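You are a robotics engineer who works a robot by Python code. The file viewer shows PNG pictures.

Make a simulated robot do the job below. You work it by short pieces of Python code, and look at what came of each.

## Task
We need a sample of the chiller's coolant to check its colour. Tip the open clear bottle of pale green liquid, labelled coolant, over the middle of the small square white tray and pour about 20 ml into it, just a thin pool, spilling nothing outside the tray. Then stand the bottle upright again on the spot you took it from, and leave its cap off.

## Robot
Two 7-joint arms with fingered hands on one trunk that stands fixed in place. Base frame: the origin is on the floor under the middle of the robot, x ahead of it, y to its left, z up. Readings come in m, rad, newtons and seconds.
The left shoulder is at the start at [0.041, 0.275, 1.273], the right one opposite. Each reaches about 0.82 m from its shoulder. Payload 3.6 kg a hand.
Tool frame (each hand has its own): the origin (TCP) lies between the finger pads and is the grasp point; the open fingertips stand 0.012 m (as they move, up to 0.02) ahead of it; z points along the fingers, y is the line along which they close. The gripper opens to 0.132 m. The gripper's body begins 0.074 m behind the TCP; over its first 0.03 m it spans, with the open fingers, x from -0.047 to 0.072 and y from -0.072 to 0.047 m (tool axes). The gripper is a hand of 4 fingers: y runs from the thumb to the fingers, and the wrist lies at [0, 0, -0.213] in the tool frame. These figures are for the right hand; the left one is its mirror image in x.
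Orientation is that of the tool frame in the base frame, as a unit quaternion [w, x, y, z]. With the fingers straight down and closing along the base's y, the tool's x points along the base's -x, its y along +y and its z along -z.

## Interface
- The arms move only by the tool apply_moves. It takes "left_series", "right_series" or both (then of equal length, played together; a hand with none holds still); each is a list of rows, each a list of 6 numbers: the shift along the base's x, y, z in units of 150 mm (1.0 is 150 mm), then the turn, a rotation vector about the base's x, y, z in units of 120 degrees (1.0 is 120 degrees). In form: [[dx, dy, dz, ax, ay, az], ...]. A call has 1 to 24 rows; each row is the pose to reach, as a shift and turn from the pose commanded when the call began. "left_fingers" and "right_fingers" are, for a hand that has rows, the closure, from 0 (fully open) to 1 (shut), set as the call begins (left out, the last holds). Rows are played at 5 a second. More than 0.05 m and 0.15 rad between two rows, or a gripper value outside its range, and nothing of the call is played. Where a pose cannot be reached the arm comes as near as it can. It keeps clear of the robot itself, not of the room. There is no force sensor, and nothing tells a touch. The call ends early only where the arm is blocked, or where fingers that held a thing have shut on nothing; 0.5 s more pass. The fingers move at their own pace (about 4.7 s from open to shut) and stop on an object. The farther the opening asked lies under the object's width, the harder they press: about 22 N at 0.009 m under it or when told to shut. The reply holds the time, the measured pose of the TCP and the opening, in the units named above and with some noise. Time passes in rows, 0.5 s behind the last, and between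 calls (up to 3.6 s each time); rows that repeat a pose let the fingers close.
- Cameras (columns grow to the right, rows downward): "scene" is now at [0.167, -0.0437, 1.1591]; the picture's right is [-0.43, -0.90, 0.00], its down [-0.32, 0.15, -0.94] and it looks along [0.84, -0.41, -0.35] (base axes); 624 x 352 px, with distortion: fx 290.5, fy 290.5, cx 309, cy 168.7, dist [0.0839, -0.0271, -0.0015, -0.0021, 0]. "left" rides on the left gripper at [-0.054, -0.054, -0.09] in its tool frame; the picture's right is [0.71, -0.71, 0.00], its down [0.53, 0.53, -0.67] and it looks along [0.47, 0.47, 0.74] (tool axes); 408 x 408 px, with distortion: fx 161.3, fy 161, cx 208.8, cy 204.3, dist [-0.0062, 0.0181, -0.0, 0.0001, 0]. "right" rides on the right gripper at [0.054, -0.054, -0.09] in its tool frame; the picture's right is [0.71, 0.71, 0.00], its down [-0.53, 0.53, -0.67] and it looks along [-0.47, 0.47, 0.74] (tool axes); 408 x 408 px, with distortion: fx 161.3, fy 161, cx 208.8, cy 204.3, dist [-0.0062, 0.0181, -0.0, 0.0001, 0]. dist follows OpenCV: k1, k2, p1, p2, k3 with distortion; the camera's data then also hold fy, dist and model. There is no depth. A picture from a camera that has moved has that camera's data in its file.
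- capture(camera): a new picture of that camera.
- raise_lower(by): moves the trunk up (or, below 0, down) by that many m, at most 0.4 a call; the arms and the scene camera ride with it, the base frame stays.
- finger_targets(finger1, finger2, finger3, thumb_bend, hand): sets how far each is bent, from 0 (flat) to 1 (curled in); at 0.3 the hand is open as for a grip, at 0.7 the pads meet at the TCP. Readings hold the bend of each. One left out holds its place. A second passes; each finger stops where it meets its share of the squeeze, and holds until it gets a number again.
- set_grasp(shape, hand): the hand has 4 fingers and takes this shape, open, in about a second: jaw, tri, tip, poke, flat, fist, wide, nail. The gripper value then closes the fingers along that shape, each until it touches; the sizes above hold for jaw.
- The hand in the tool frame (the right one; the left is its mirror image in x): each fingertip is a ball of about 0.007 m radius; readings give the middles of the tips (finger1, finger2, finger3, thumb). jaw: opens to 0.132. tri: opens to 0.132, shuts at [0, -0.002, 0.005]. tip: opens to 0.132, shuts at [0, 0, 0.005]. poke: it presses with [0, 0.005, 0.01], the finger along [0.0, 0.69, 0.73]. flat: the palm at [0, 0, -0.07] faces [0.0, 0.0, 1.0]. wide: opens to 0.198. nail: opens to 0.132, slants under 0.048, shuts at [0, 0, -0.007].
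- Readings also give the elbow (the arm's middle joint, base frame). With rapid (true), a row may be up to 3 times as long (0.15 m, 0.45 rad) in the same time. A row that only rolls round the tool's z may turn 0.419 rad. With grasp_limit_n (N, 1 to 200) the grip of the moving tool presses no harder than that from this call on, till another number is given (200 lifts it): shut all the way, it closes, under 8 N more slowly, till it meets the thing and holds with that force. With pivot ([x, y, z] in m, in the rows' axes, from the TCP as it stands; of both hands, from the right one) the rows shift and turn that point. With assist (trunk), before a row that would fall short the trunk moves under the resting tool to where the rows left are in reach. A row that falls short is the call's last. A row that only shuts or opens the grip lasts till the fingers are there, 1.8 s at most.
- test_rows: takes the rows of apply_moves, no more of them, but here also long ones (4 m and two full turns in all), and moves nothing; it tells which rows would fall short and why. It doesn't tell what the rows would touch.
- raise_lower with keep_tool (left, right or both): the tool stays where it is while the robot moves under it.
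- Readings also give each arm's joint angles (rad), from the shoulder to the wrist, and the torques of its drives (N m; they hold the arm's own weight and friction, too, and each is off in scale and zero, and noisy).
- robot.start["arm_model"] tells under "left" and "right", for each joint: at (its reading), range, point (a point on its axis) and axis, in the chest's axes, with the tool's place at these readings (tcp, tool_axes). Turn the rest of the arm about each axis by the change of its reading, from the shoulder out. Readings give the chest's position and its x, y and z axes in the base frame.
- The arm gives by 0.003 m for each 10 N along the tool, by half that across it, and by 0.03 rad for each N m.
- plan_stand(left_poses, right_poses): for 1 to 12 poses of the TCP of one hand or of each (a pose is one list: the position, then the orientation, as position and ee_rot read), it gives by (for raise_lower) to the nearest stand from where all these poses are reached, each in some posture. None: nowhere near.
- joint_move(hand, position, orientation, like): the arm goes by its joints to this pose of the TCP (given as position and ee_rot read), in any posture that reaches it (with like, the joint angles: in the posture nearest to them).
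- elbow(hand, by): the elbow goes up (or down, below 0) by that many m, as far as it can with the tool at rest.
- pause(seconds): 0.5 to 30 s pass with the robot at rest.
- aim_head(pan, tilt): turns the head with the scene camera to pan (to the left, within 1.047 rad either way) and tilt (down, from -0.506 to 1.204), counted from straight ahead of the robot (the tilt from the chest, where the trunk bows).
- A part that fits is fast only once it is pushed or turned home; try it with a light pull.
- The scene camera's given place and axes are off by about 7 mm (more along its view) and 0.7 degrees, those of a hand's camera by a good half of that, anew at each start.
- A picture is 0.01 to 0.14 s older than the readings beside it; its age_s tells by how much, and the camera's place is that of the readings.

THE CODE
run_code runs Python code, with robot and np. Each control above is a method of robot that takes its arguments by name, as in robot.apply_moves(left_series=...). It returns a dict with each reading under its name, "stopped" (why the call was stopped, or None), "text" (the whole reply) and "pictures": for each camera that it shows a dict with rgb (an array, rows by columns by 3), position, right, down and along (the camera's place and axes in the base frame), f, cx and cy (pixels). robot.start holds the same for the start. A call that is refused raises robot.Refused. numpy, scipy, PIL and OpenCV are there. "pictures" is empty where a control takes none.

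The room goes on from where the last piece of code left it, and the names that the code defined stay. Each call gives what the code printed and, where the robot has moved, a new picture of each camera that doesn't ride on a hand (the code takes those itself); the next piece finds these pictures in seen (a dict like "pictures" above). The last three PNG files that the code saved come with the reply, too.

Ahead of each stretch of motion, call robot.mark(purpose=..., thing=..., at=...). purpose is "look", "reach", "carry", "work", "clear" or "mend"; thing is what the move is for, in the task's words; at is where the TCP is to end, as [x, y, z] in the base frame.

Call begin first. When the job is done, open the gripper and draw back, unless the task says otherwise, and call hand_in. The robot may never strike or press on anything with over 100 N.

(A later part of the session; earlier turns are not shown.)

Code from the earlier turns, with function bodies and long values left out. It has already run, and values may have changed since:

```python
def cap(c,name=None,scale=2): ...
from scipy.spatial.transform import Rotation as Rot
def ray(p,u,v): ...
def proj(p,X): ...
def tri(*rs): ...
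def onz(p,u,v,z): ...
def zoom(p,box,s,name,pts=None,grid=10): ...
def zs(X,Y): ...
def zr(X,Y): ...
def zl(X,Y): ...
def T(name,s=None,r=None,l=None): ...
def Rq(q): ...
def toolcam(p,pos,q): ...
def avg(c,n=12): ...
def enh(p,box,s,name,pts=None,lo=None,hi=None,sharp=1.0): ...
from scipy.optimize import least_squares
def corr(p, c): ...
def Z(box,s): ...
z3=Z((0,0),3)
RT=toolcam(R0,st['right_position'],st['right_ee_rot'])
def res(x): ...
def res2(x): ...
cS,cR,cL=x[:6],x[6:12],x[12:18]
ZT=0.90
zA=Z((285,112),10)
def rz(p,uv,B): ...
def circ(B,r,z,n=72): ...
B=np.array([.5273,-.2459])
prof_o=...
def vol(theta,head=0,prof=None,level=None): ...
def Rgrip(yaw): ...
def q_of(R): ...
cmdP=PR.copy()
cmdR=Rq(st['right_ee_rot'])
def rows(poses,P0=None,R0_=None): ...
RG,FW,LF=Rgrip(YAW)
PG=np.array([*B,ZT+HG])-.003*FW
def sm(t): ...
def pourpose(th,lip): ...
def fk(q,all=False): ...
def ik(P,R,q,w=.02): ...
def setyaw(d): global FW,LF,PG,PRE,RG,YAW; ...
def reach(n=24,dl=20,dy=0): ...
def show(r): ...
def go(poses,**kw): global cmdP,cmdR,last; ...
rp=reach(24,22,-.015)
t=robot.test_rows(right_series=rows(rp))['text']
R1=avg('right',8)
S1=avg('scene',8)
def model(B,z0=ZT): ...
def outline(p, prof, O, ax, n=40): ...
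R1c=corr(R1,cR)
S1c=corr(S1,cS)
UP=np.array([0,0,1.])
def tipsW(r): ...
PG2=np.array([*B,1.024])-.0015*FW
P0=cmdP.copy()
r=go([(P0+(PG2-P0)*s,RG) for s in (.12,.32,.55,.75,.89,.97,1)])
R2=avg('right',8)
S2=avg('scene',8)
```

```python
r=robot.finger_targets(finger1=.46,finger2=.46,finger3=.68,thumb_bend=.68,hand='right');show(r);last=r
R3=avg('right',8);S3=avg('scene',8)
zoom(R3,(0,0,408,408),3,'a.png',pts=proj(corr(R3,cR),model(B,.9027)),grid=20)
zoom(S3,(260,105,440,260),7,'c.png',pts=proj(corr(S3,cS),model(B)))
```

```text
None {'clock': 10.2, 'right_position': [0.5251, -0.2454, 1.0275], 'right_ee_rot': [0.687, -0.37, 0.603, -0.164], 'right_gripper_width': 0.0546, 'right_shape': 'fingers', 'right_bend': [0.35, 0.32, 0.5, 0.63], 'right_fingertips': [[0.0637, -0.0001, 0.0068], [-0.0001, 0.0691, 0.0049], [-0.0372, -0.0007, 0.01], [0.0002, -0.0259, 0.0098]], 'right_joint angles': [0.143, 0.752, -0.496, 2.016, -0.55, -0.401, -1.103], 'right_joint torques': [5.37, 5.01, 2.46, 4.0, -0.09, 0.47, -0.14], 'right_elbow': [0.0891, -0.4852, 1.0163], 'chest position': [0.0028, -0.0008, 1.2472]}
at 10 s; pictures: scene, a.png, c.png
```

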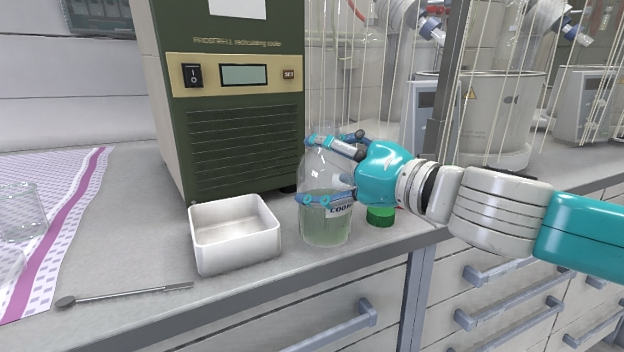

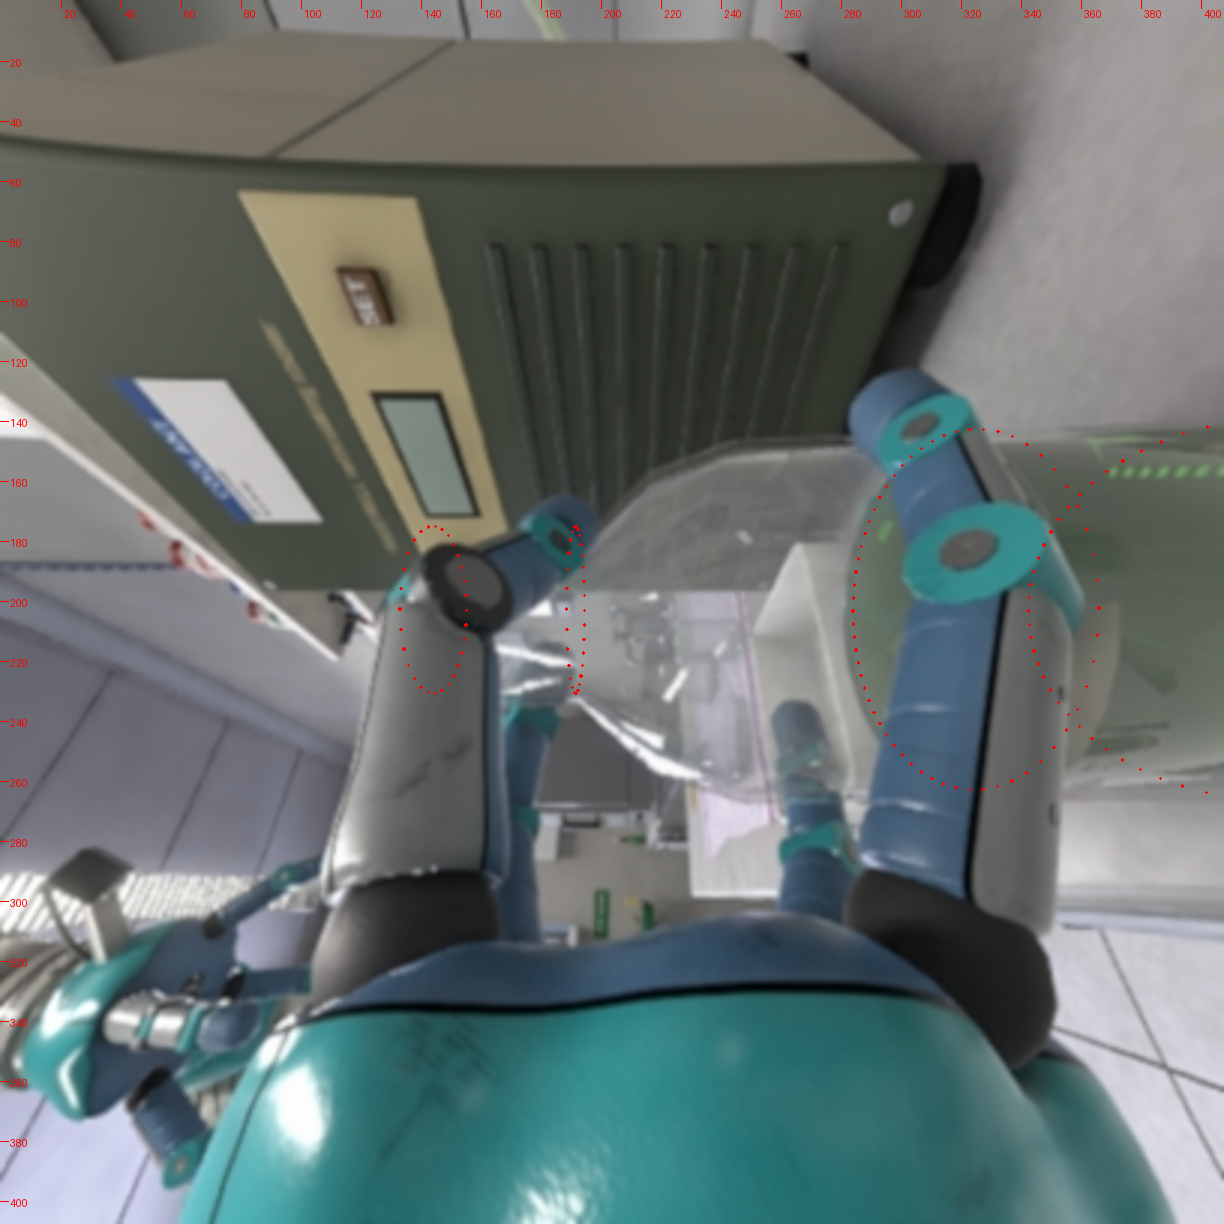

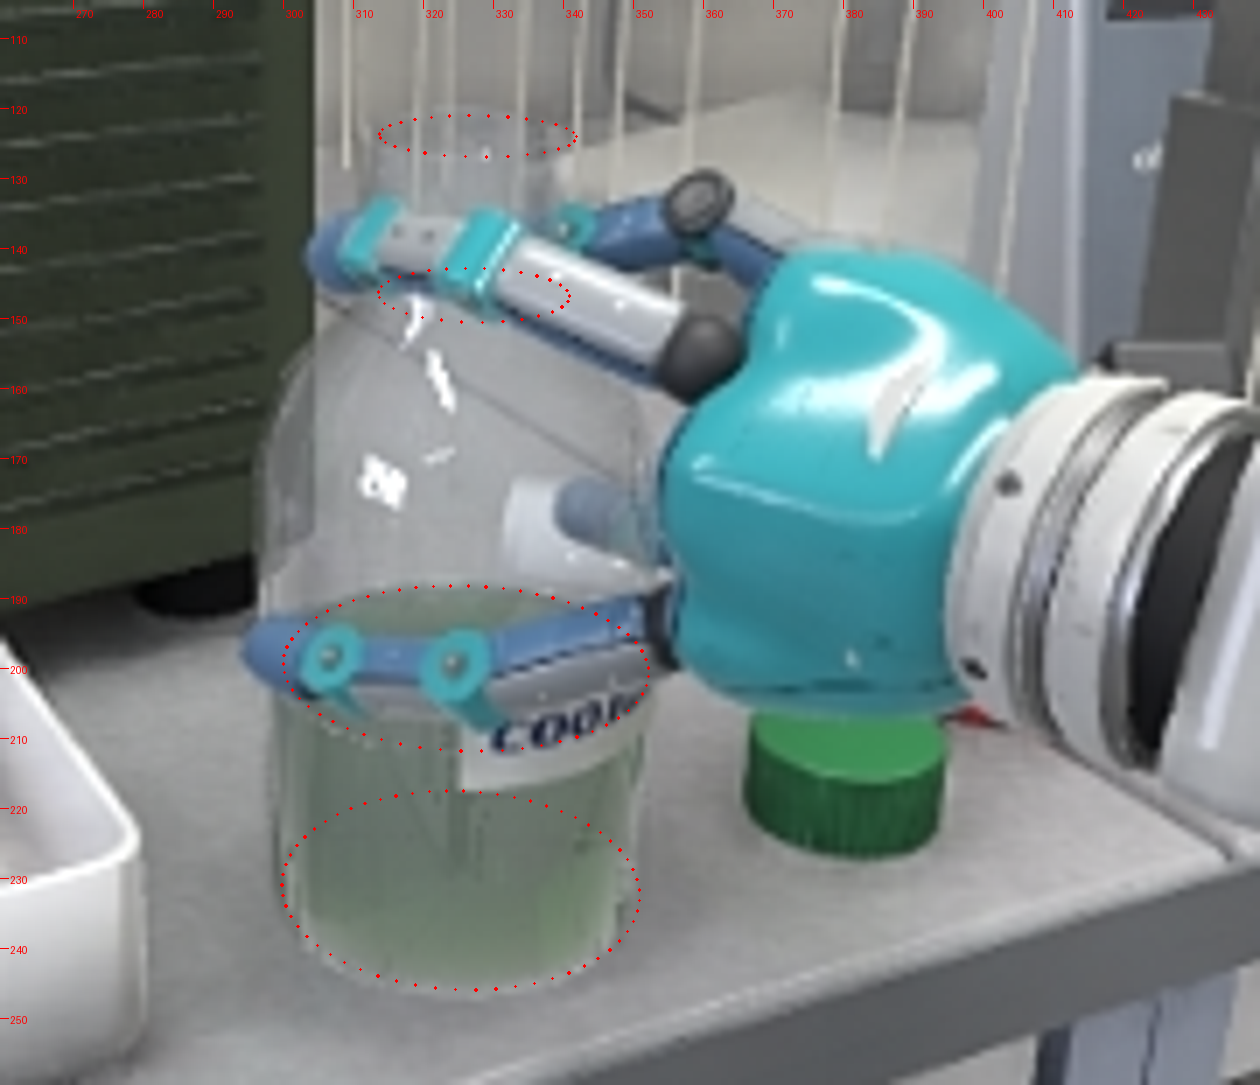

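```python
robot.mark(purpose='carry',thing='coolant bottle',at=[.577,-.17,1.01])
P0=cmdP.copy()
r=go([(P0+np.array([0,0,.028])*s,RG) for s in (.1,.32,.62,.88,1)])
R4=avg('right',8);S4=avg('scene',8)
zoom(R4,(0,0,408,408),3,'a.png',pts=proj(corr(R4,cR),model(B,.9307)),grid=20)
zoom(S4,(260,85,440,260),7,'c.png',pts=proj(corr(S4,cS),model(B,.928)))
```

```text
None {'clock': 11.5, 'right_position': [0.5254, -0.2452, 1.0549], 'right_ee_rot': [0.686, -0.372, 0.604, -0.165], 'right_gripper_width': 0.0516, 'right_shape': 'fingers', 'right_bend': [0.36, 0.31, 0.5, 0.64], 'right_fingertips': [[0.0615, -0.0003, 0.0071], [0.0001, 0.0713, 0.0054], [-0.0372, -0.0007, 0.01], [0.0003, -0.0238, 0.0087]], 'right_joint angles': [0.195, 0.824, -0.518, 2.08, -0.463, -0.482, -1.115], 'right_joint torques': [9.43, 5.45, 6.49, 5.93, -0.93, 0.68, -0.01], 'right_elbow': [0.1019, -0.4994, 1.0354], "right joints allow a turn about the tool's z of": [4.014, -3.316], 'chest position': [0.0035, -0.0009, 1.2471]}
err [-0.0005  0.0012  0.0029] [-0.2407  0.2454  0.1049]
at 12 s; pictures: scene, a.png, c.png
```

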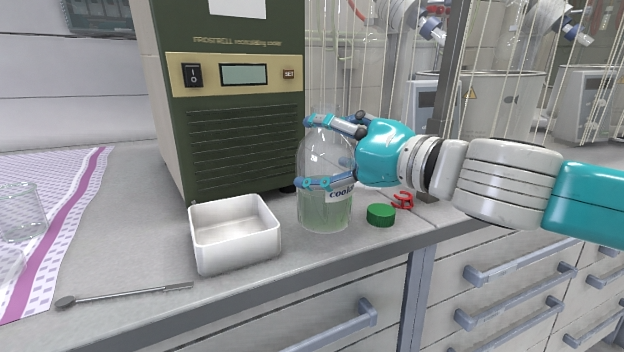

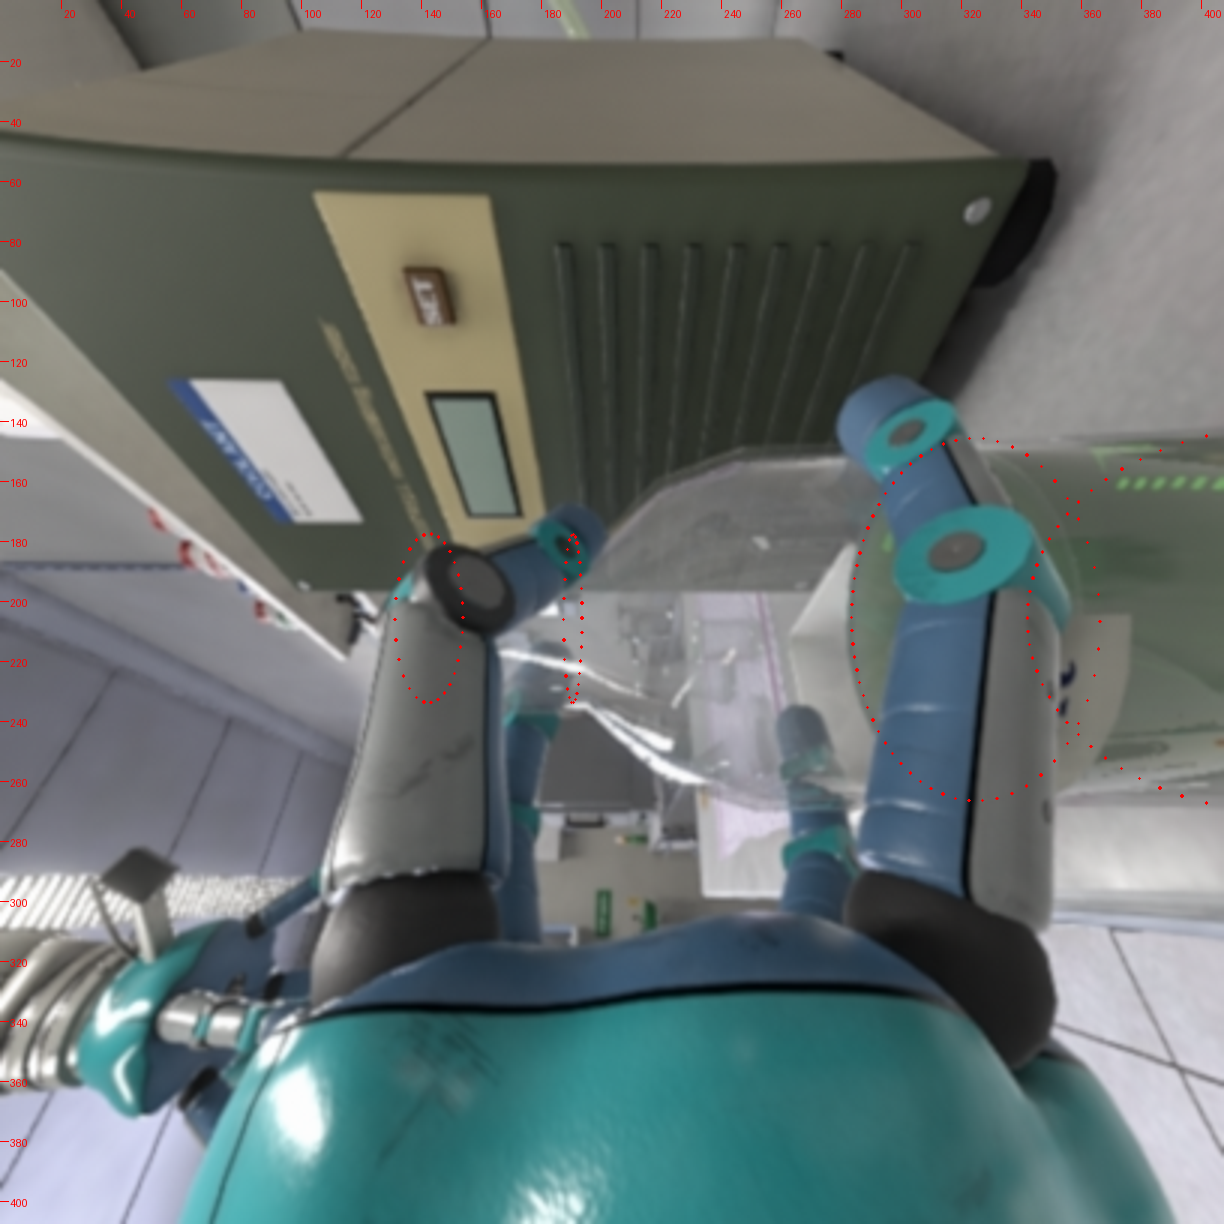

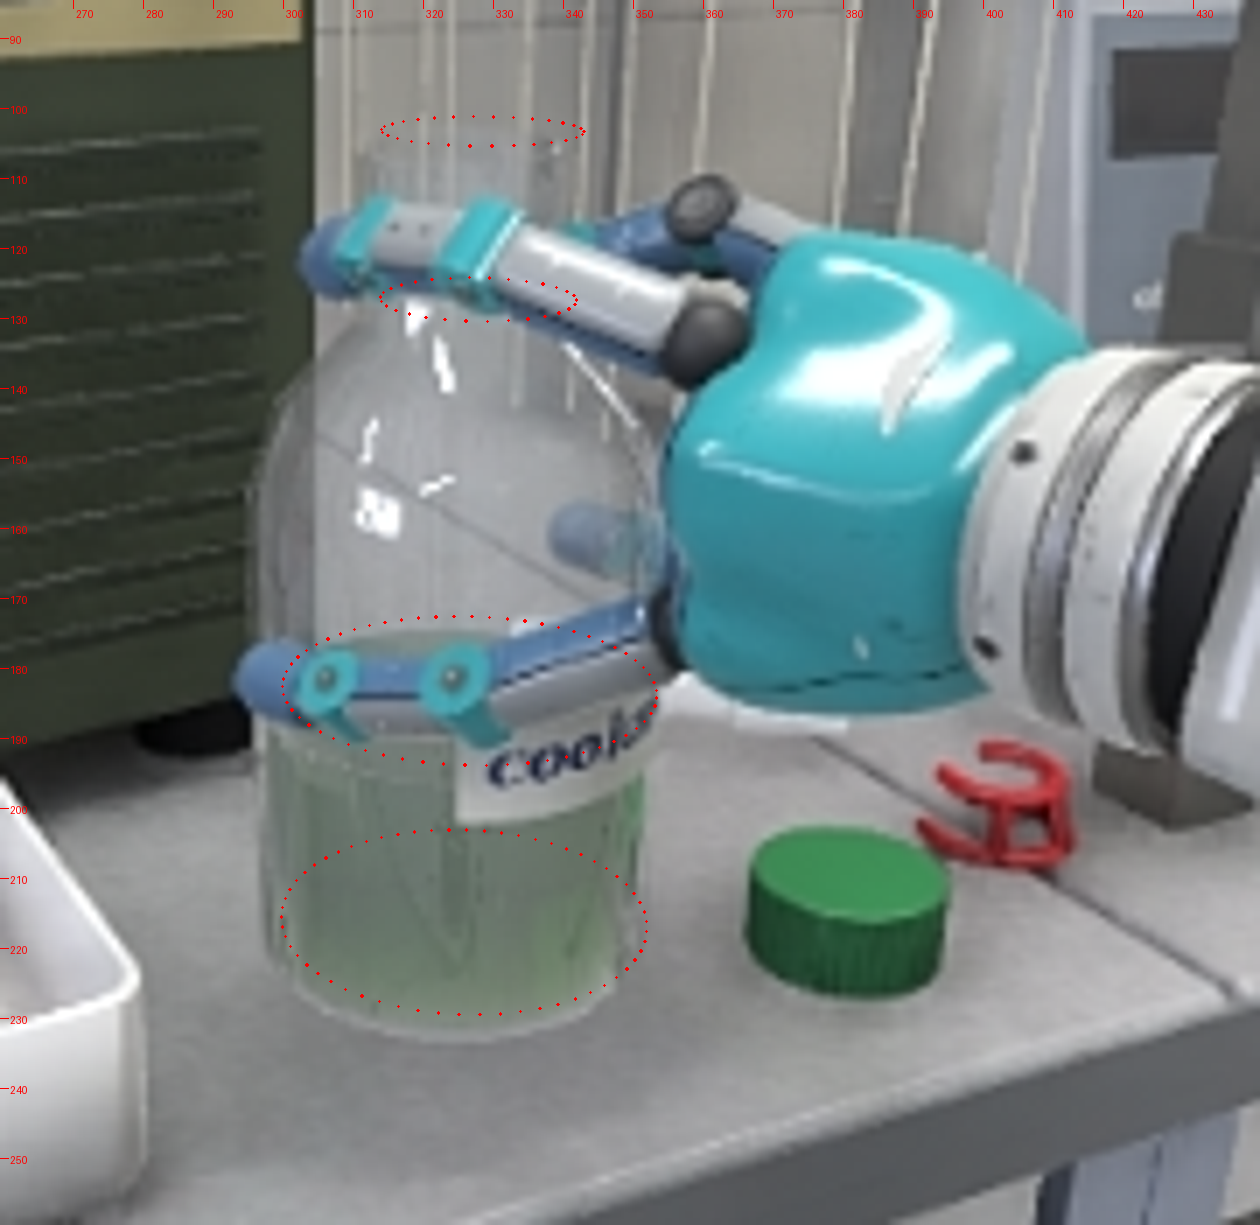

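```python
ZT=.9027
def SC(p):
    o=corr(p,cS);o['position']=o['position']+np.array([0,0,.0027]);return o
prof_o=np.array([[0,.040],[.003,.0422],[.1035,.0422],[.1235,.035],[.141,.0197],[.174,.0197]])
prof_i=np.array([[.003,.040],[.1035,.040],[.1235,.0328],[.141,.0177],[.174,.0177]])
RTc=corr(RT,cR)
def sdist(p,uv,O,ax,prof=None):
    prof=prof_o if prof is None else prof
    o,d=ray(p,*uv);t0=(O+.09*ax-o)@d;t=np.linspace(max(t0-.13,.02),t0+.13,1500);X=o+t[:,None]*d-O
    h=X@ax;r=np.linalg.norm(X-h[:,None]*ax,axis=1)
    return np.max([r-np.interp(h,*prof.T),prof[0,0]-h,h-prof[-1,0]],0).min()
def tcp_from(Rp):
    M=np.stack([Rp['right'],Rp['down'],Rp['along']],1);Mt=np.stack([RT['right'],RT['down'],RT['along']],1)
    return Rot.from_matrix(M@Mt.T)
AXT=np.array([-1,-1,0])/2**.5;LFT=np.array([-1,1,0])/2**.5;FWT=np.array([0,0,1.])
def bpose(x):
    ax=AXT+x[3]*LFT+x[4]*FWT;ax/=np.linalg.norm(ax)
    return x[0]*LFT+x[1]*FWT-x[2]*ax,ax
def fitb(hp,sp,Sp,r,x0):
    P=np.array(r['right_position']);R=Rq(r['right_ee_rot'])
    def f(x):
        O,ax=bpose(x)
        return np.array([sdist(RTc,uv,O,ax) for uv in hp]+[sdist(SC(Sp),uv,P+R.apply(O),R.apply(ax)) for uv in sp])*1000
    s=least_squares(f,x0,diff_step=None,x_scale=[.001,.001,.001,.01,.01],loss='soft_l1');print(s.x[:3],np.degrees(s.x[3:]),s.fun.round(1));return s.x
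z7=Z((260,85),7);z72=Z((260,105),7)
xb2=fitb([z3(*v) for v in[(500,527),(575,528),(615,490),(655,453),(750,421),(900,420),(1170,420),(745,790),(850,795),(1170,795),(520,690)]],
 [zA(*v) for v in[(293,135),(572,135),(430,90),(200,450),(133,720),(137,1000),(670,470),(680,1180),(420,1352)]],S2,{'right_position':[0.5248,-0.2462,1.0267],'right_ee_rot':[0.686,-0.372,0.603,-0.164]},[0,.003,.124,0,0])
xb=fitb([z3(*v) for v in[(630,512),(660,482),(750,446),(820,444),(1060,437),(1200,434),(760,806),(850,807),(1100,808),(1200,808)]],
 [z7(*v) for v in[(358,160),(564,160),(460,122),(285,380),(250,490),(247,600),(256,800),(264,920),(450,1038),(645,850),(635,430)]],S4,last,[.004,0,.127,0,0])
O,ax=bpose(xb);zoom(R4,(100,110,408,300),5,'a.png',pts=proj(RTc,outline(RTc,prof_o,O,ax)),grid=20)
O,ax=bpose(xb2);zoom(R2,(100,110,408,300),5,'b.png',pts=proj(RTc,outline(RTc,prof_o,O,ax)),grid=20)
```

```text
[-0.0002  0.0023  0.1247] [-0.1522 -0.334 ] [-0.4 -0.6 -0.   0.4 -0.2 -0.  -0.7 -0.9 -0.  -0.6 -0.4 -0.1 -0.2  1.2
 -0.8  0.9  0.8  1.1  1.2  0.7]
[0.0056 0.0014 0.1261] [ 0.9323 -0.6246] [-1.7 -0.6 -0.   0.1  0.3 -0.2 -0.9 -0.4  0.1 -0.2 -0.7  1.   1.2  2.
 -0.2  0.8  0.1 -1.   1.1  0.6 -0.5]
at 12 s; pictures: a.png, b.png
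```

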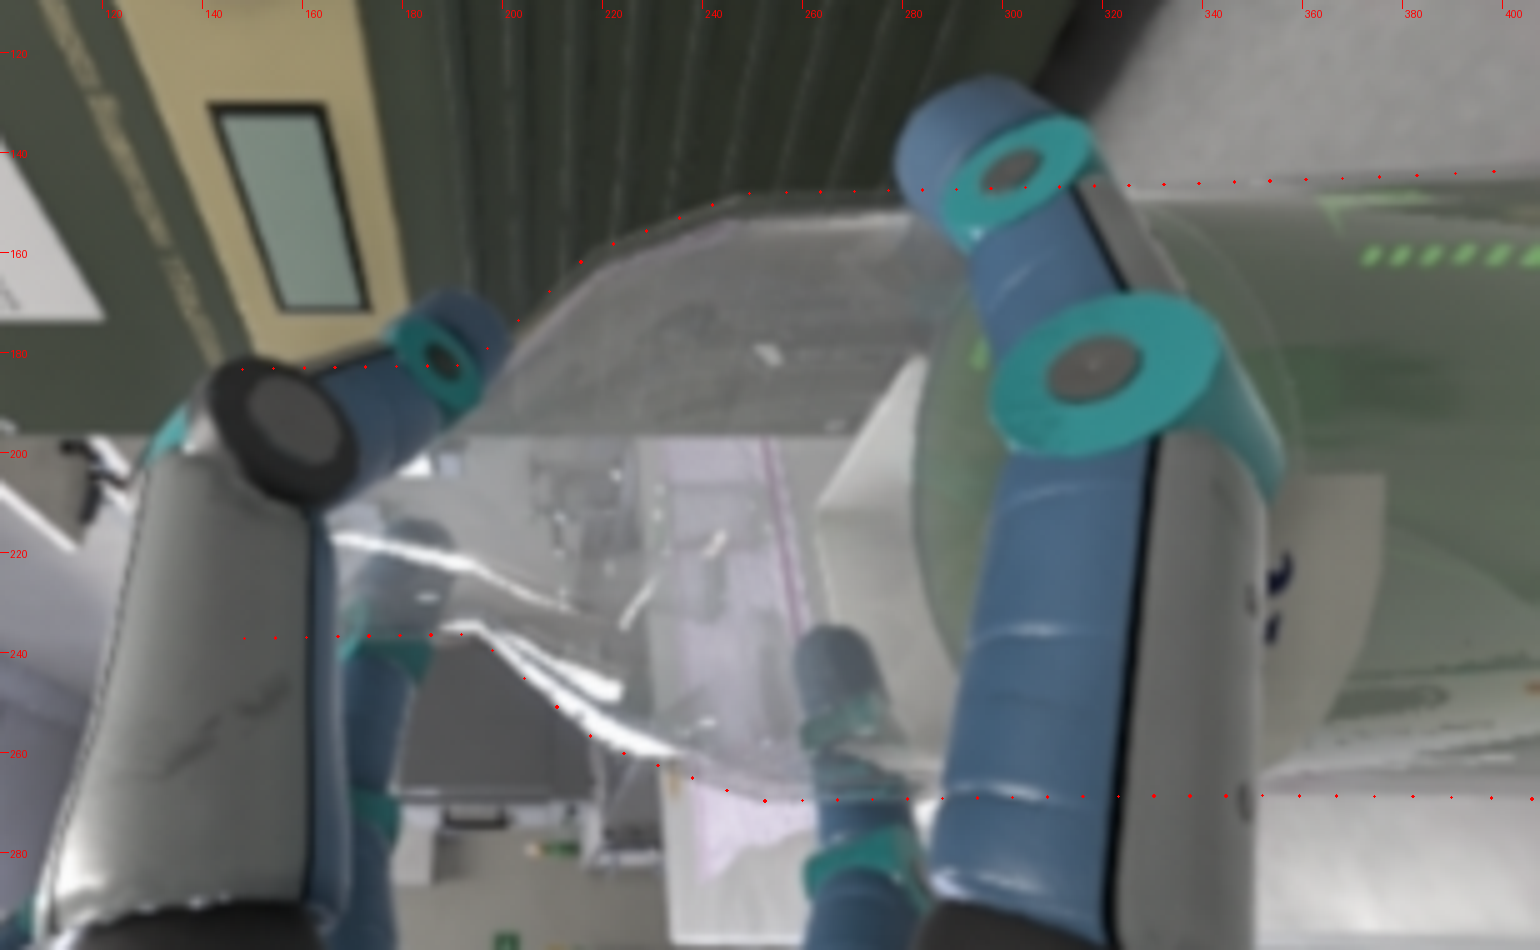

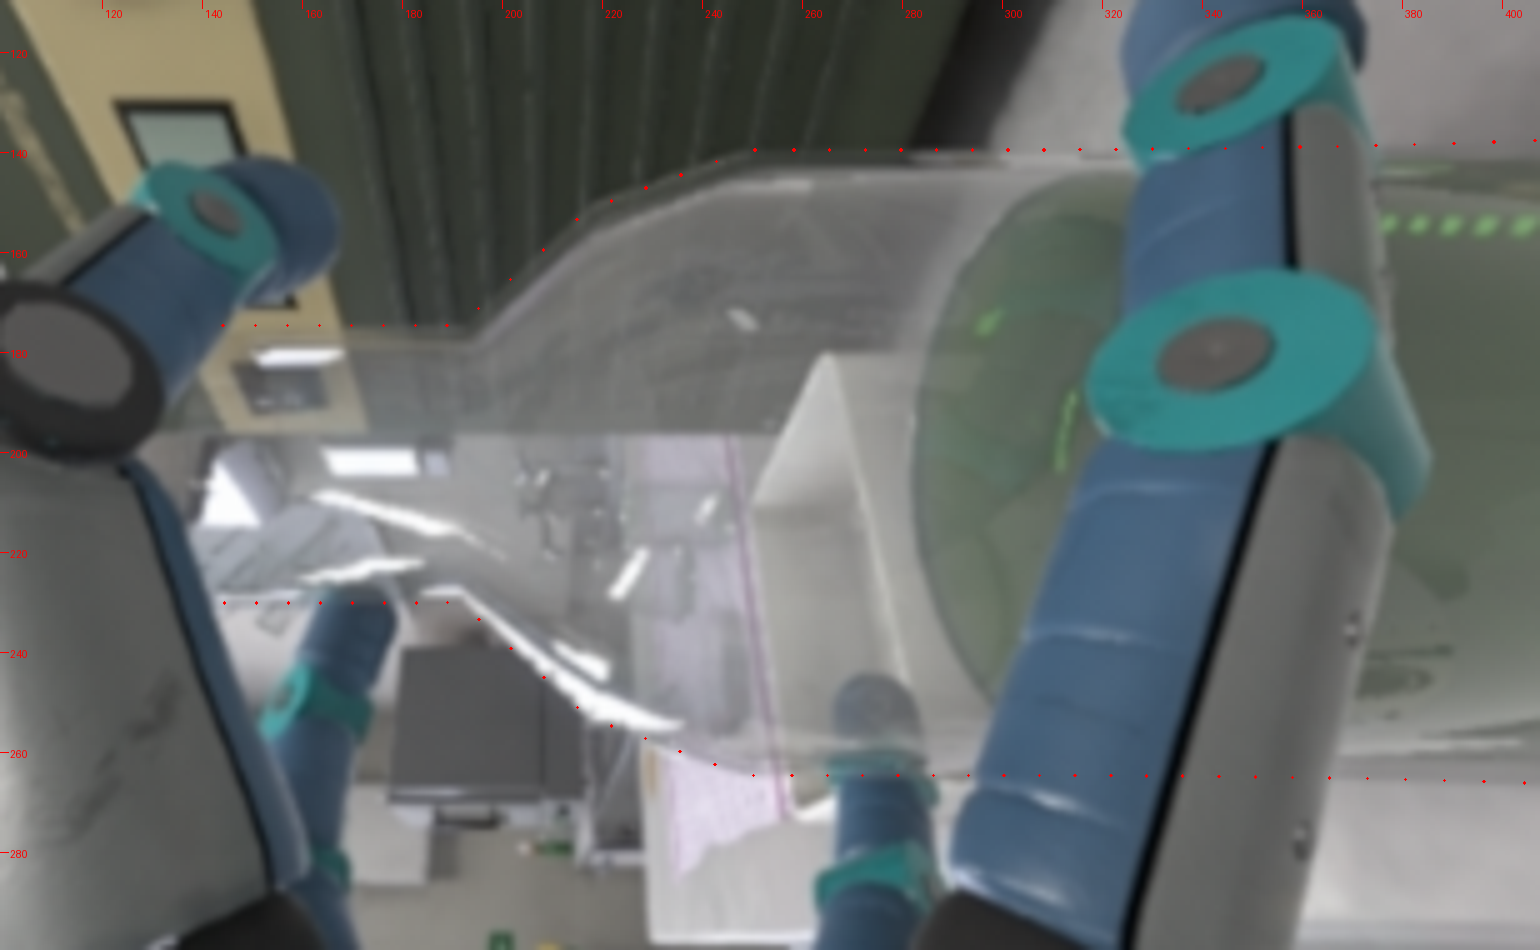

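```python
DOFF=np.array([-.0007,.0007,.0027])
V0=vol(1e-4,level=.0565);print(V0,[(t,round(vol(np.radians(t)))) for t in range(78,88)])
def Rtilt(th,yaw):
    Rg,fw,lf=Rgrip(np.radians(yaw));return Rot.from_rotvec(-fw*np.radians(th))*Rg
def lipT():
    O,ax=bpose(xb);l=LFT-ax*(LFT@ax);return O+.174*ax+.0197*l/np.linalg.norm(l)
def ppose(th,lip,yaw=12):
    R=Rtilt(th,yaw);return np.array(lip)-R.apply(lipT())-DOFF,R
def cloud():
    O,ax=bpose(xb);e1=np.cross(ax,FWT);e1/=np.linalg.norm(e1);e2=np.cross(ax,e1);out=[]
    for h in np.linspace(0,.174,60):
        r=np.interp(h,*prof_o.T)
        for a in np.linspace(0,2*np.pi,36,endpoint=False): out.append([*(O+h*ax+r*(np.cos(a)*e1+np.sin(a)*e2)),0])
    for t in np.array(last['right_fingertips']):
        u=np.array([t[0],t[1],0]);u/=np.linalg.norm(u);b=.035*u+[0,0,-.075]
        for s in np.linspace(0,1,12): out.append([*(b+(t-b)*s+u*.007*np.sin(np.pi*s)),.0095])
    for z in np.linspace(-.074,-.25,15):
        for a in np.linspace(0,2*np.pi,24): out.append([.05*np.cos(a),.05*np.sin(a),z,0])
    return np.array(out)
def boxd(X,lo,hi): return np.linalg.norm(np.maximum(np.maximum(np.array(lo)-X,X-np.array(hi)),0),axis=1)
def clear(P,R):
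    C=cloud();X=R.apply(C[:,:3])+P+DOFF;r=C[:,3]
    return dict(tray=(boxd(X,[.5,-.163,.9],[.62,-.053,.9485])-r).min().round(3),table=(X[:,2]-ZT-r).min().round(3),cap=(boxd(X,[.495,-.373,.9],[.544,-.324,.923])-r).min().round(3),
      chill=(.657+(-.06-X[:,1])*.1-X[:,0]-r).min().round(3),adap=(boxd(X,[.6,-.44,.9],[.69,-.325,.935])-r).min().round(3))
def carry(Pa,tha,yawa,Pb,thb,yawb,n,hump=.008):
    out=[]
    for i in range(1,n+1):
        s=sm(i/n);P=Pa+(Pb-Pa)*s;P[2]=Pa[2]+(Pb[2]-Pa[2])*s**2+hump*np.sin(np.pi*s)
        out.append((P,Rtilt(tha+(thb-tha)*s,yawa+(yawb-yawa)*s)))
    return out
Pb,Rb=ppose(72,[.561,-.118,1.003])
cp=carry(cmdP,0,18,Pb,72,12,22,0.002)
for P,R in cp[1::2]: print(P,{k:float(v) for k,v in clear(P,R).items()})
for th,z in((78,.995),(82,.99),(85,.988)): print(th,{k:float(v) for k,v in clear(*ppose(th,[.561,-.118,z])).items()})
print(robot.test_rows(right_series=rows(cp+[ppose(88,[.561,-.118,.988])]))['text'])
```

```text
268.9423498192013 [(78, 363), (79, 344), (80, 324), (81, 304), (82, 285), (83, 265), (84, 246), (85, 227), (86, 208), (87, 189)]
[ 0.5269 -0.2446  1.0521] {'tray': 0.037, 'table': 0.024, 'cap': 0.04, 'chill': 0.104, 'adap': 0.066}
[ 0.5299 -0.2398  1.0522] {'tray': 0.04, 'table': 0.021, 'cap': 0.037, 'chill': 0.099, 'adap': 0.059}
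[ 0.5343 -0.2326  1.0517] {'tray': 0.044, 'table': 0.018, 'cap': 0.034, 'chill': 0.091, 'adap': 0.05}
[ 0.5397 -0.2237  1.0499] {'tray': 0.04, 'table': 0.016, 'cap': 0.034, 'chill': 0.082, 'adap': 0.042}
[ 0.5458 -0.2138  1.0462] {'tray': 0.035, 'table': 0.015, 'cap': 0.037, 'chill': 0.072, 'adap': 0.038}
[ 0.552  -0.2036  1.0405] {'tray': 0.032, 'table': 0.016, 'cap': 0.04, 'chill': 0.063, 'adap': 0.042}
[ 0.5581 -0.1936  1.0333] {'tray': 0.029, 'table': 0.019, 'cap': 0.042, 'chill': 0.055, 'adap': 0.05}
[ 0.5635 -0.1848  1.0253] {'tray': 0.028, 'table': 0.022, 'cap': 0.044, 'chill': 0.049, 'adap': 0.054}
[ 0.5679 -0.1776  1.0178] {'tray': 0.024, 'table': 0.025, 'cap': 0.046, 'chill': 0.044, 'adap': 0.054}
[ 0.5708 -0.1727  1.0124] {'tray': 0.02, 'table': 0.028, 'cap': 0.049, 'chill': 0.04, 'adap': 0.051}
[ 0.5719 -0.171   1.0104] {'tray': 0.018, 'table': 0.029, 'cap': 0.05, 'chill': 0.039, 'adap': 0.05}
78 {'tray': 0.016, 'table': 0.037, 'cap': 0.053, 'chill': 0.039, 'adap': 0.044}
82 {'tray': 0.015, 'table': 0.04, 'cap': 0.056, 'chill': 0.039, 'adap': 0.043}
85 {'tray': 0.016, 'table': 0.043, 'cap': 0.06, 'chill': 0.039, 'adap': 0.044}
every row is in reach
right fingertips at the last pose, as now bent (base frame): [[0.588, -0.209, 1.054], [0.585, -0.212, 0.96], [0.574, -0.137, 0.986], [0.576, -0.148, 1.029]]
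at 12 s; pictures: scene
```

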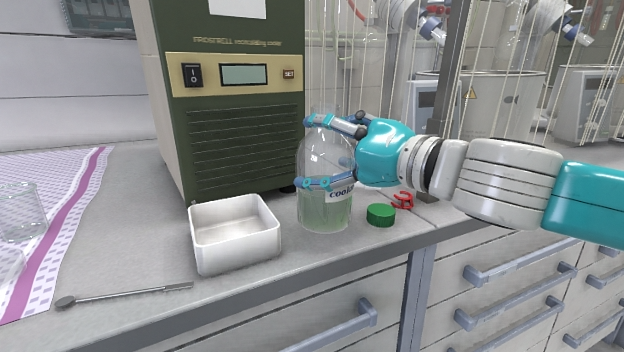

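```python
robot.mark(purpose='carry',thing='coolant bottle',at=[float(v) for v in Pb])
cp=carry(cmdP,0,18,Pb,72,12,22,0.005)
r=go(cp)
def look(n=6,mod=True):
    global Rn,Sn
    Rn=avg('right',n);Sn=avg('scene',n)
    P=np.array(last['right_position']);R=Rq(last['right_ee_rot']);O,ax=bpose(xb)
    zoom(Rn,(60,100,408,340),4,'a.png',pts=proj(RTc,outline(RTc,prof_o,O,ax)) if mod else None,grid=20)
    zoom(Sn,(170,110,370,285),7,'c.png',pts=proj(SC(Sn),outline(SC(Sn),prof_o,P+R.apply(O),R.apply(ax))) if mod else None)
look();R5,S5=Rn,Sn
```

```text
None {'clock': 16.5, 'right_position': [0.5715, -0.1708, 1.0118], 'right_ee_rot': [-0.431, 0.64, -0.306, 0.557], 'right_gripper_width': 0.0504, 'right_shape': 'fingers', 'right_bend': [0.37, 0.31, 0.5, 0.64], 'right_fingertips': [[0.0608, 0.0001, 0.0072], [0.0003, 0.072, 0.0039], [-0.0372, -0.0007, 0.01], [-0.0001, -0.0228, 0.0074]], 'right_joint angles': [0.583, 0.737, -1.019, 1.845, -0.756, -0.864, -1.95], 'right_joint torques': [12.75, 4.45, 7.22, 4.8, -1.84, -0.06, -0.37], 'right_elbow': [0.2019, -0.4576, 1.056], "right joints allow a turn about the tool's z of": [4.189, -2.094], 'chest position': [0.0031, 0.0001, 1.2453]}
err [-0.0004  0.0002  0.0014] [0.1928 0.465  0.1776]
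at 17 s; pictures: scene, a.png, c.png
```

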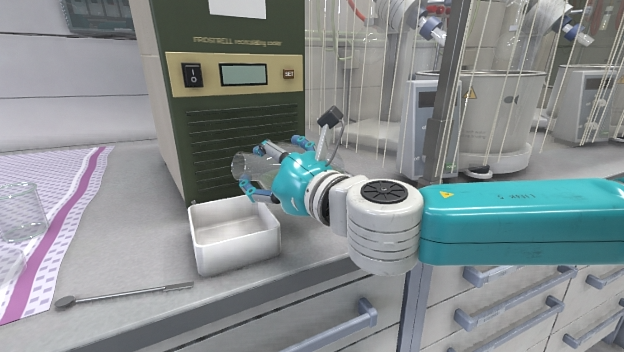

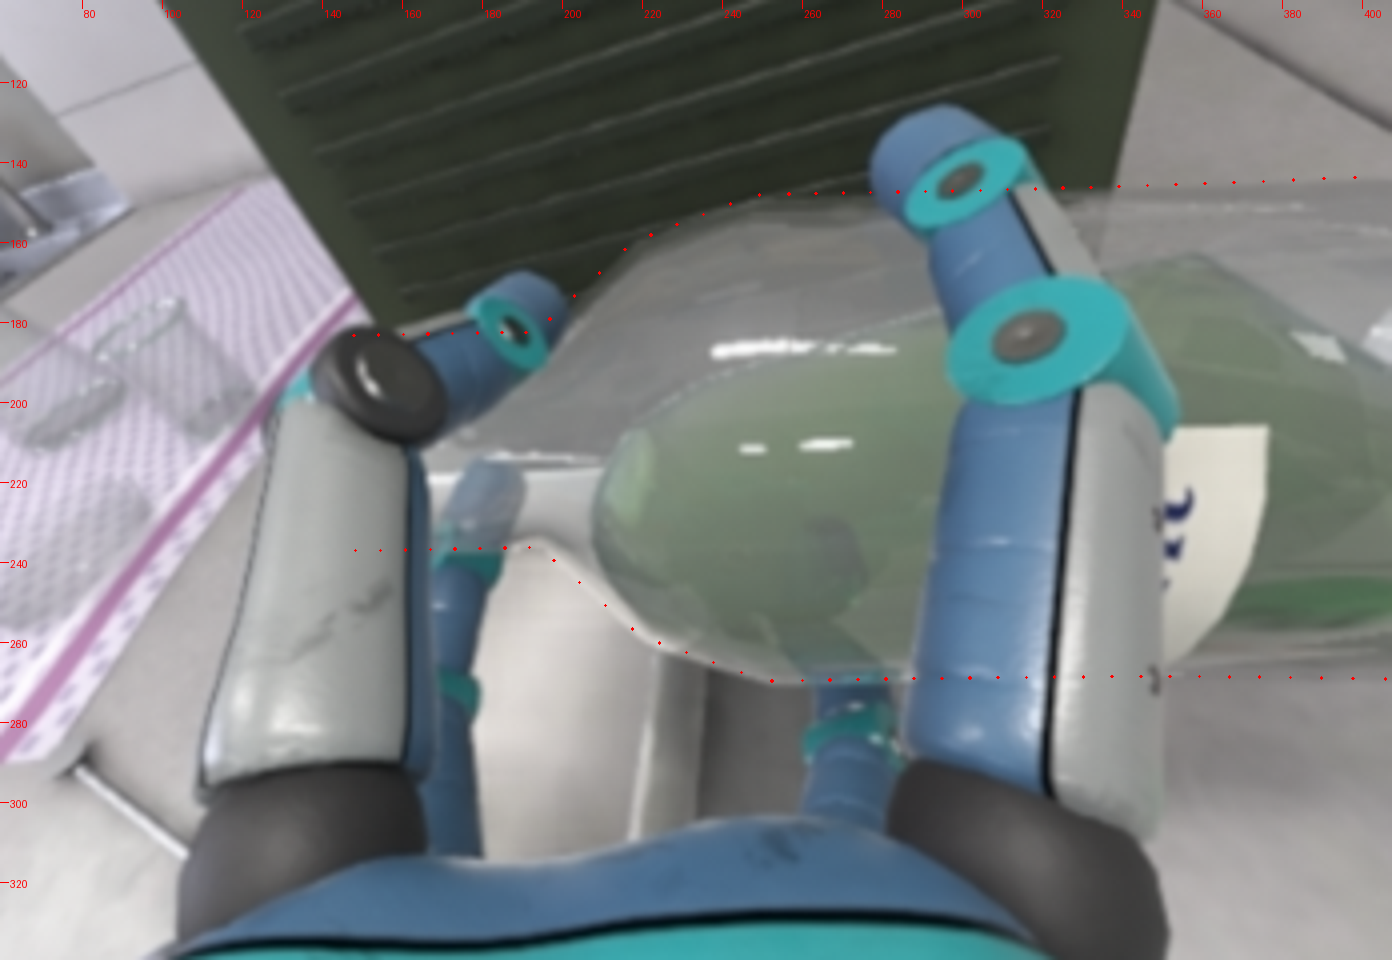

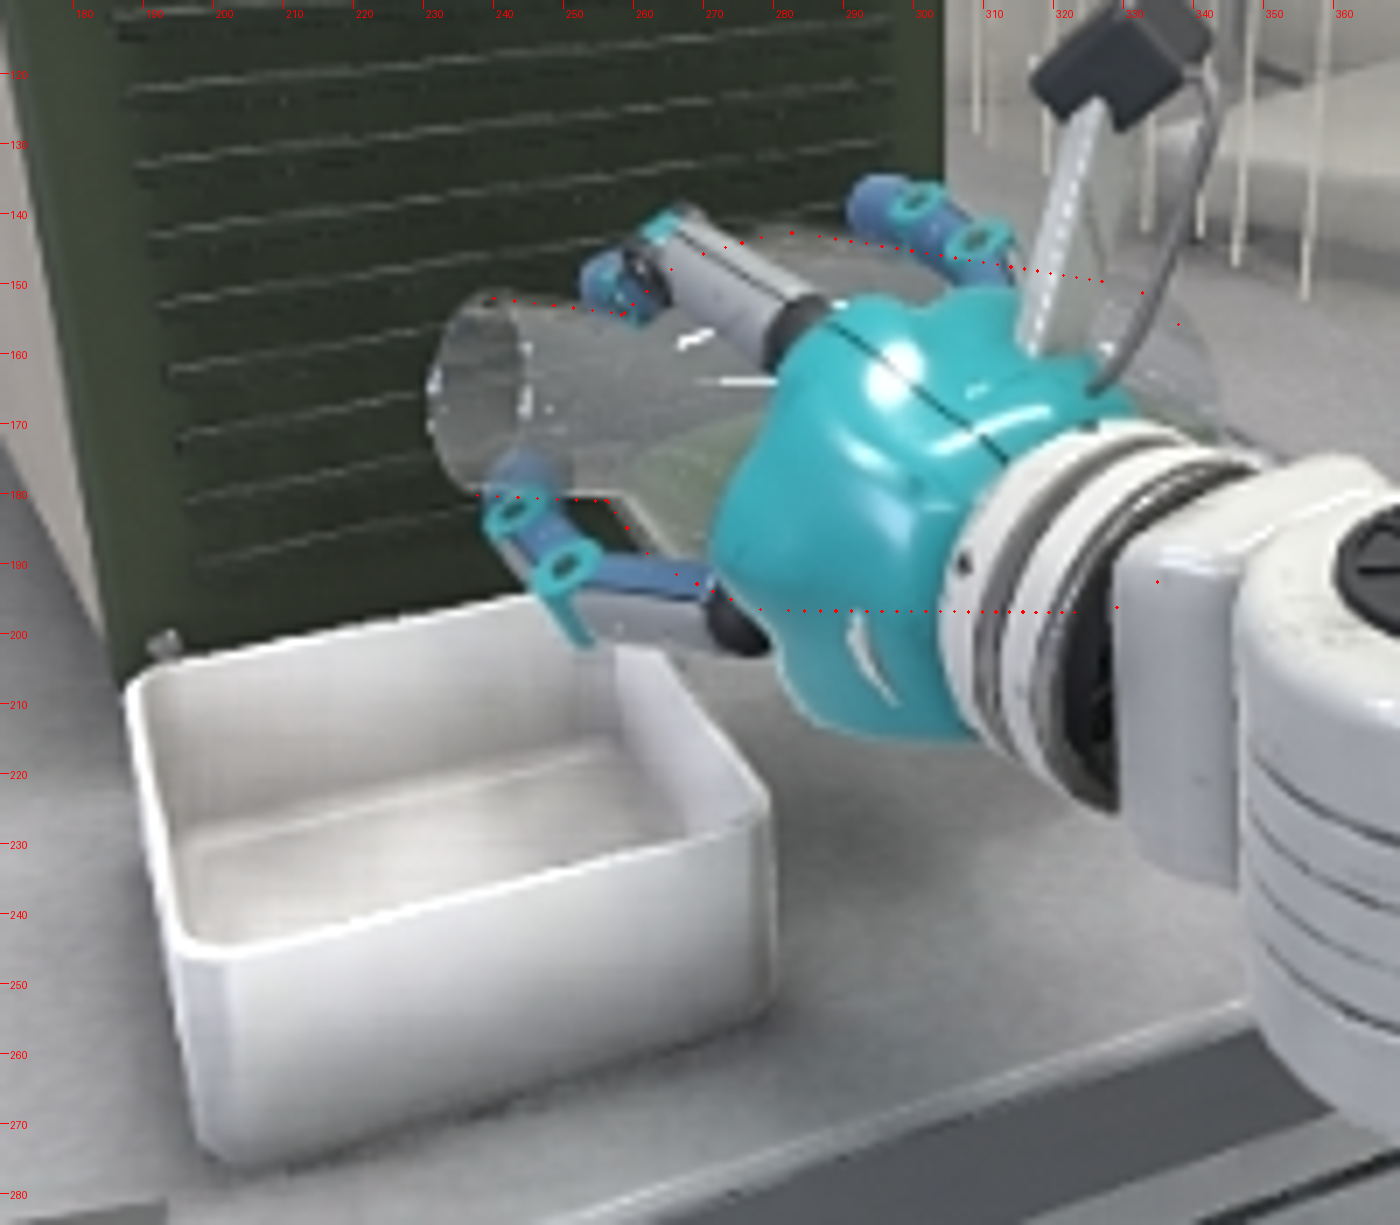

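```python
from scipy.optimize import brentq
def bworld():
    R=tcp_from(Rn);P=Rn['position']-R.apply(RT['position']);O,ax=bpose(xb);return P+R.apply(O),R.apply(ax)
def surf(V):
    O,ax=bworld();th=np.arccos(ax[2]);lv=brentq(lambda l:vol(th,level=l)-V,-.05,.2)
    e1=UP-ax*ax[2];e1/=np.linalg.norm(e1);e2=np.cross(ax,e1);out=[]
    for h in np.linspace(.003,.174,110):
        r=np.interp(h,*prof_i.T);a=(lv-h*np.cos(th))/np.sin(th)
        if abs(a)<r:
            for s in(1,-1): out.append(O+h*ax+a*e1+s*np.sqrt(r*r-a*a)*e2)
    print('tilt',np.degrees(th).round(2),'head mm',((lv-(.174*np.cos(th)-.0177*np.sin(th)))*1000).round(2),'lip',O+.174*ax-.0197*e1)
    return np.array(out)
sf=surf(V0)
enh(Rn,(150,130,408,290),6,'a.png',pts=proj(corr(Rn,cR),sf))
enh(Sn,(220,140,290,210),14,'c.png',pts=proj(SC(Sn),sf),lo=30,hi=170)
```

```text
tilt 72.7 head mm -19.14 lip [ 0.5618 -0.1193  1.0028]
at 17 s; pictures: a.png, c.png
```

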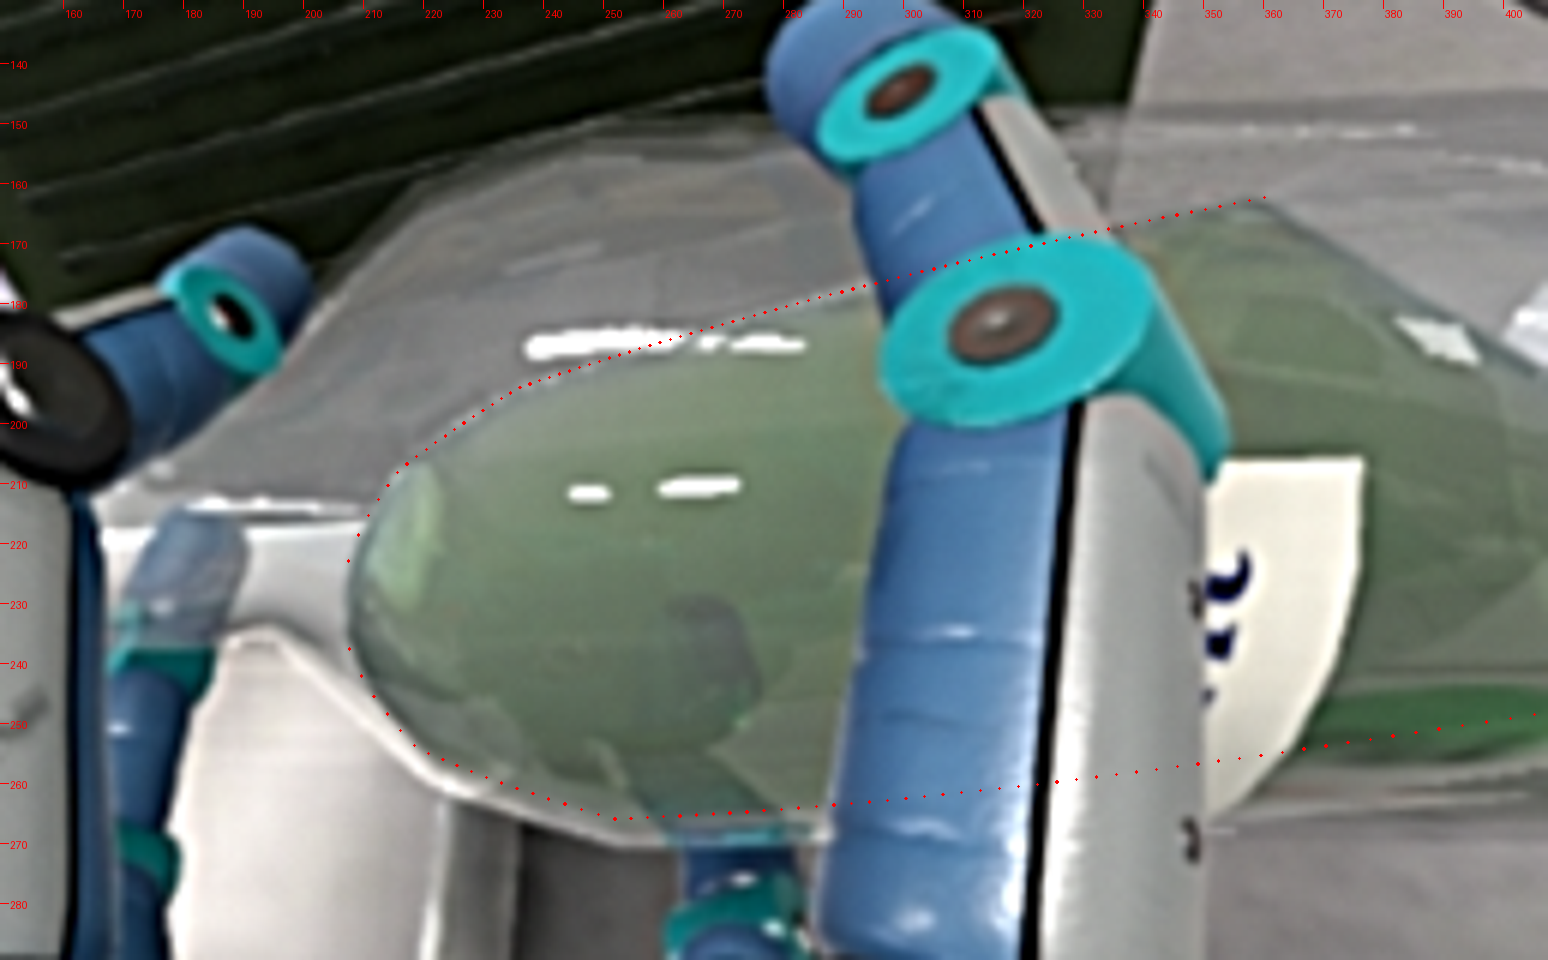

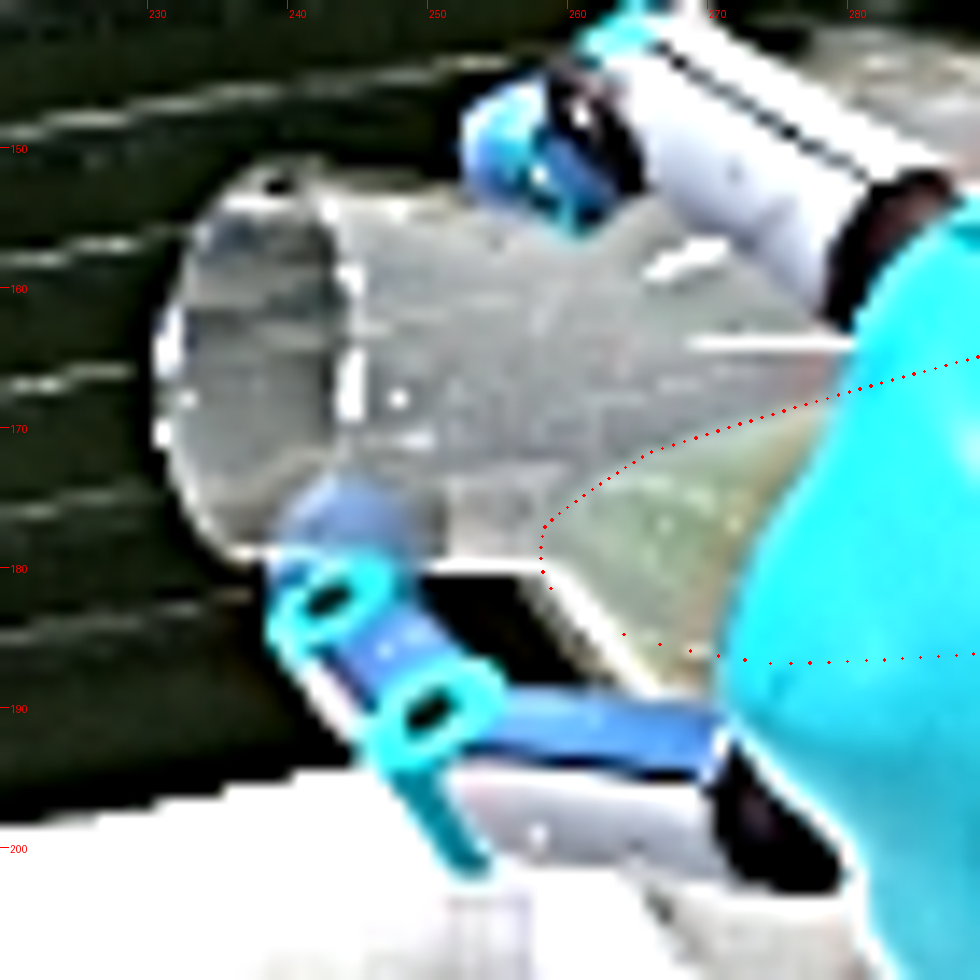

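```python
TH=72.;LP=np.array([.561,-.118,1.003])
def tilt(th,lip=None,n=6,hold=0):
    global TH,LP
    lip=LP if lip is None else np.array(lip)
    ps=[ppose(TH+(th-TH)*sm(i/n),LP+(lip-LP)*sm(i/n)) for i in range(1,n+1)]
    r=go(ps+[ps[-1]]*hold);TH,LP=th,lip;return r
robot.mark(purpose='work',thing='coolant bottle',at=[float(v) for v in ppose(83.5,[.561,-.115,.989])[0]])
r=tilt(80.6,[.561,-.115,.989],10)
look(mod=False);R6,S6=Rn,Sn
sf=surf(V0)
enh(Rn,(150,130,408,290),6,'a.png',pts=proj(corr(Rn,cR),sf))
enh(Sn,(215,150,285,220),14,'b.png',pts=proj(SC(Sn),sf),lo=30,hi=170)
```

```text
None {'clock': 18.8, 'right_position': [0.5717, -0.1652, 1.0058], 'right_ee_rot': [-0.386, 0.661, -0.257, 0.59], 'right_gripper_width': 0.0505, 'right_shape': 'fingers', 'right_bend': [0.37, 0.31, 0.5, 0.64], 'right_fingertips': [[0.0608, 0.0001, 0.0072], [0.0003, 0.072, 0.0039], [-0.0372, -0.0007, 0.01], [-0.0001, -0.0228, 0.0074]], 'right_joint angles': [0.613, 0.73, -1.07, 1.822, -0.775, -0.894, -2.059], 'right_joint torques': [13.16, 4.29, 6.9, 4.54, -1.75, -0.22, -0.42], 'right_elbow': [0.2122, -0.455, 1.0601], "right joints allow a turn about the tool's z of": [4.538, -2.094], 'chest position': [0.0032, 0.0002, 1.2453]}
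err [0.0002 0.0007 0.0016] [-0.0302  0.3376 -0.0522]
tilt 81.48 head mm -2.44 lip [ 0.563  -0.1147  0.9894]
at 20 s; pictures: scene, c.png, a.png, b.png
```

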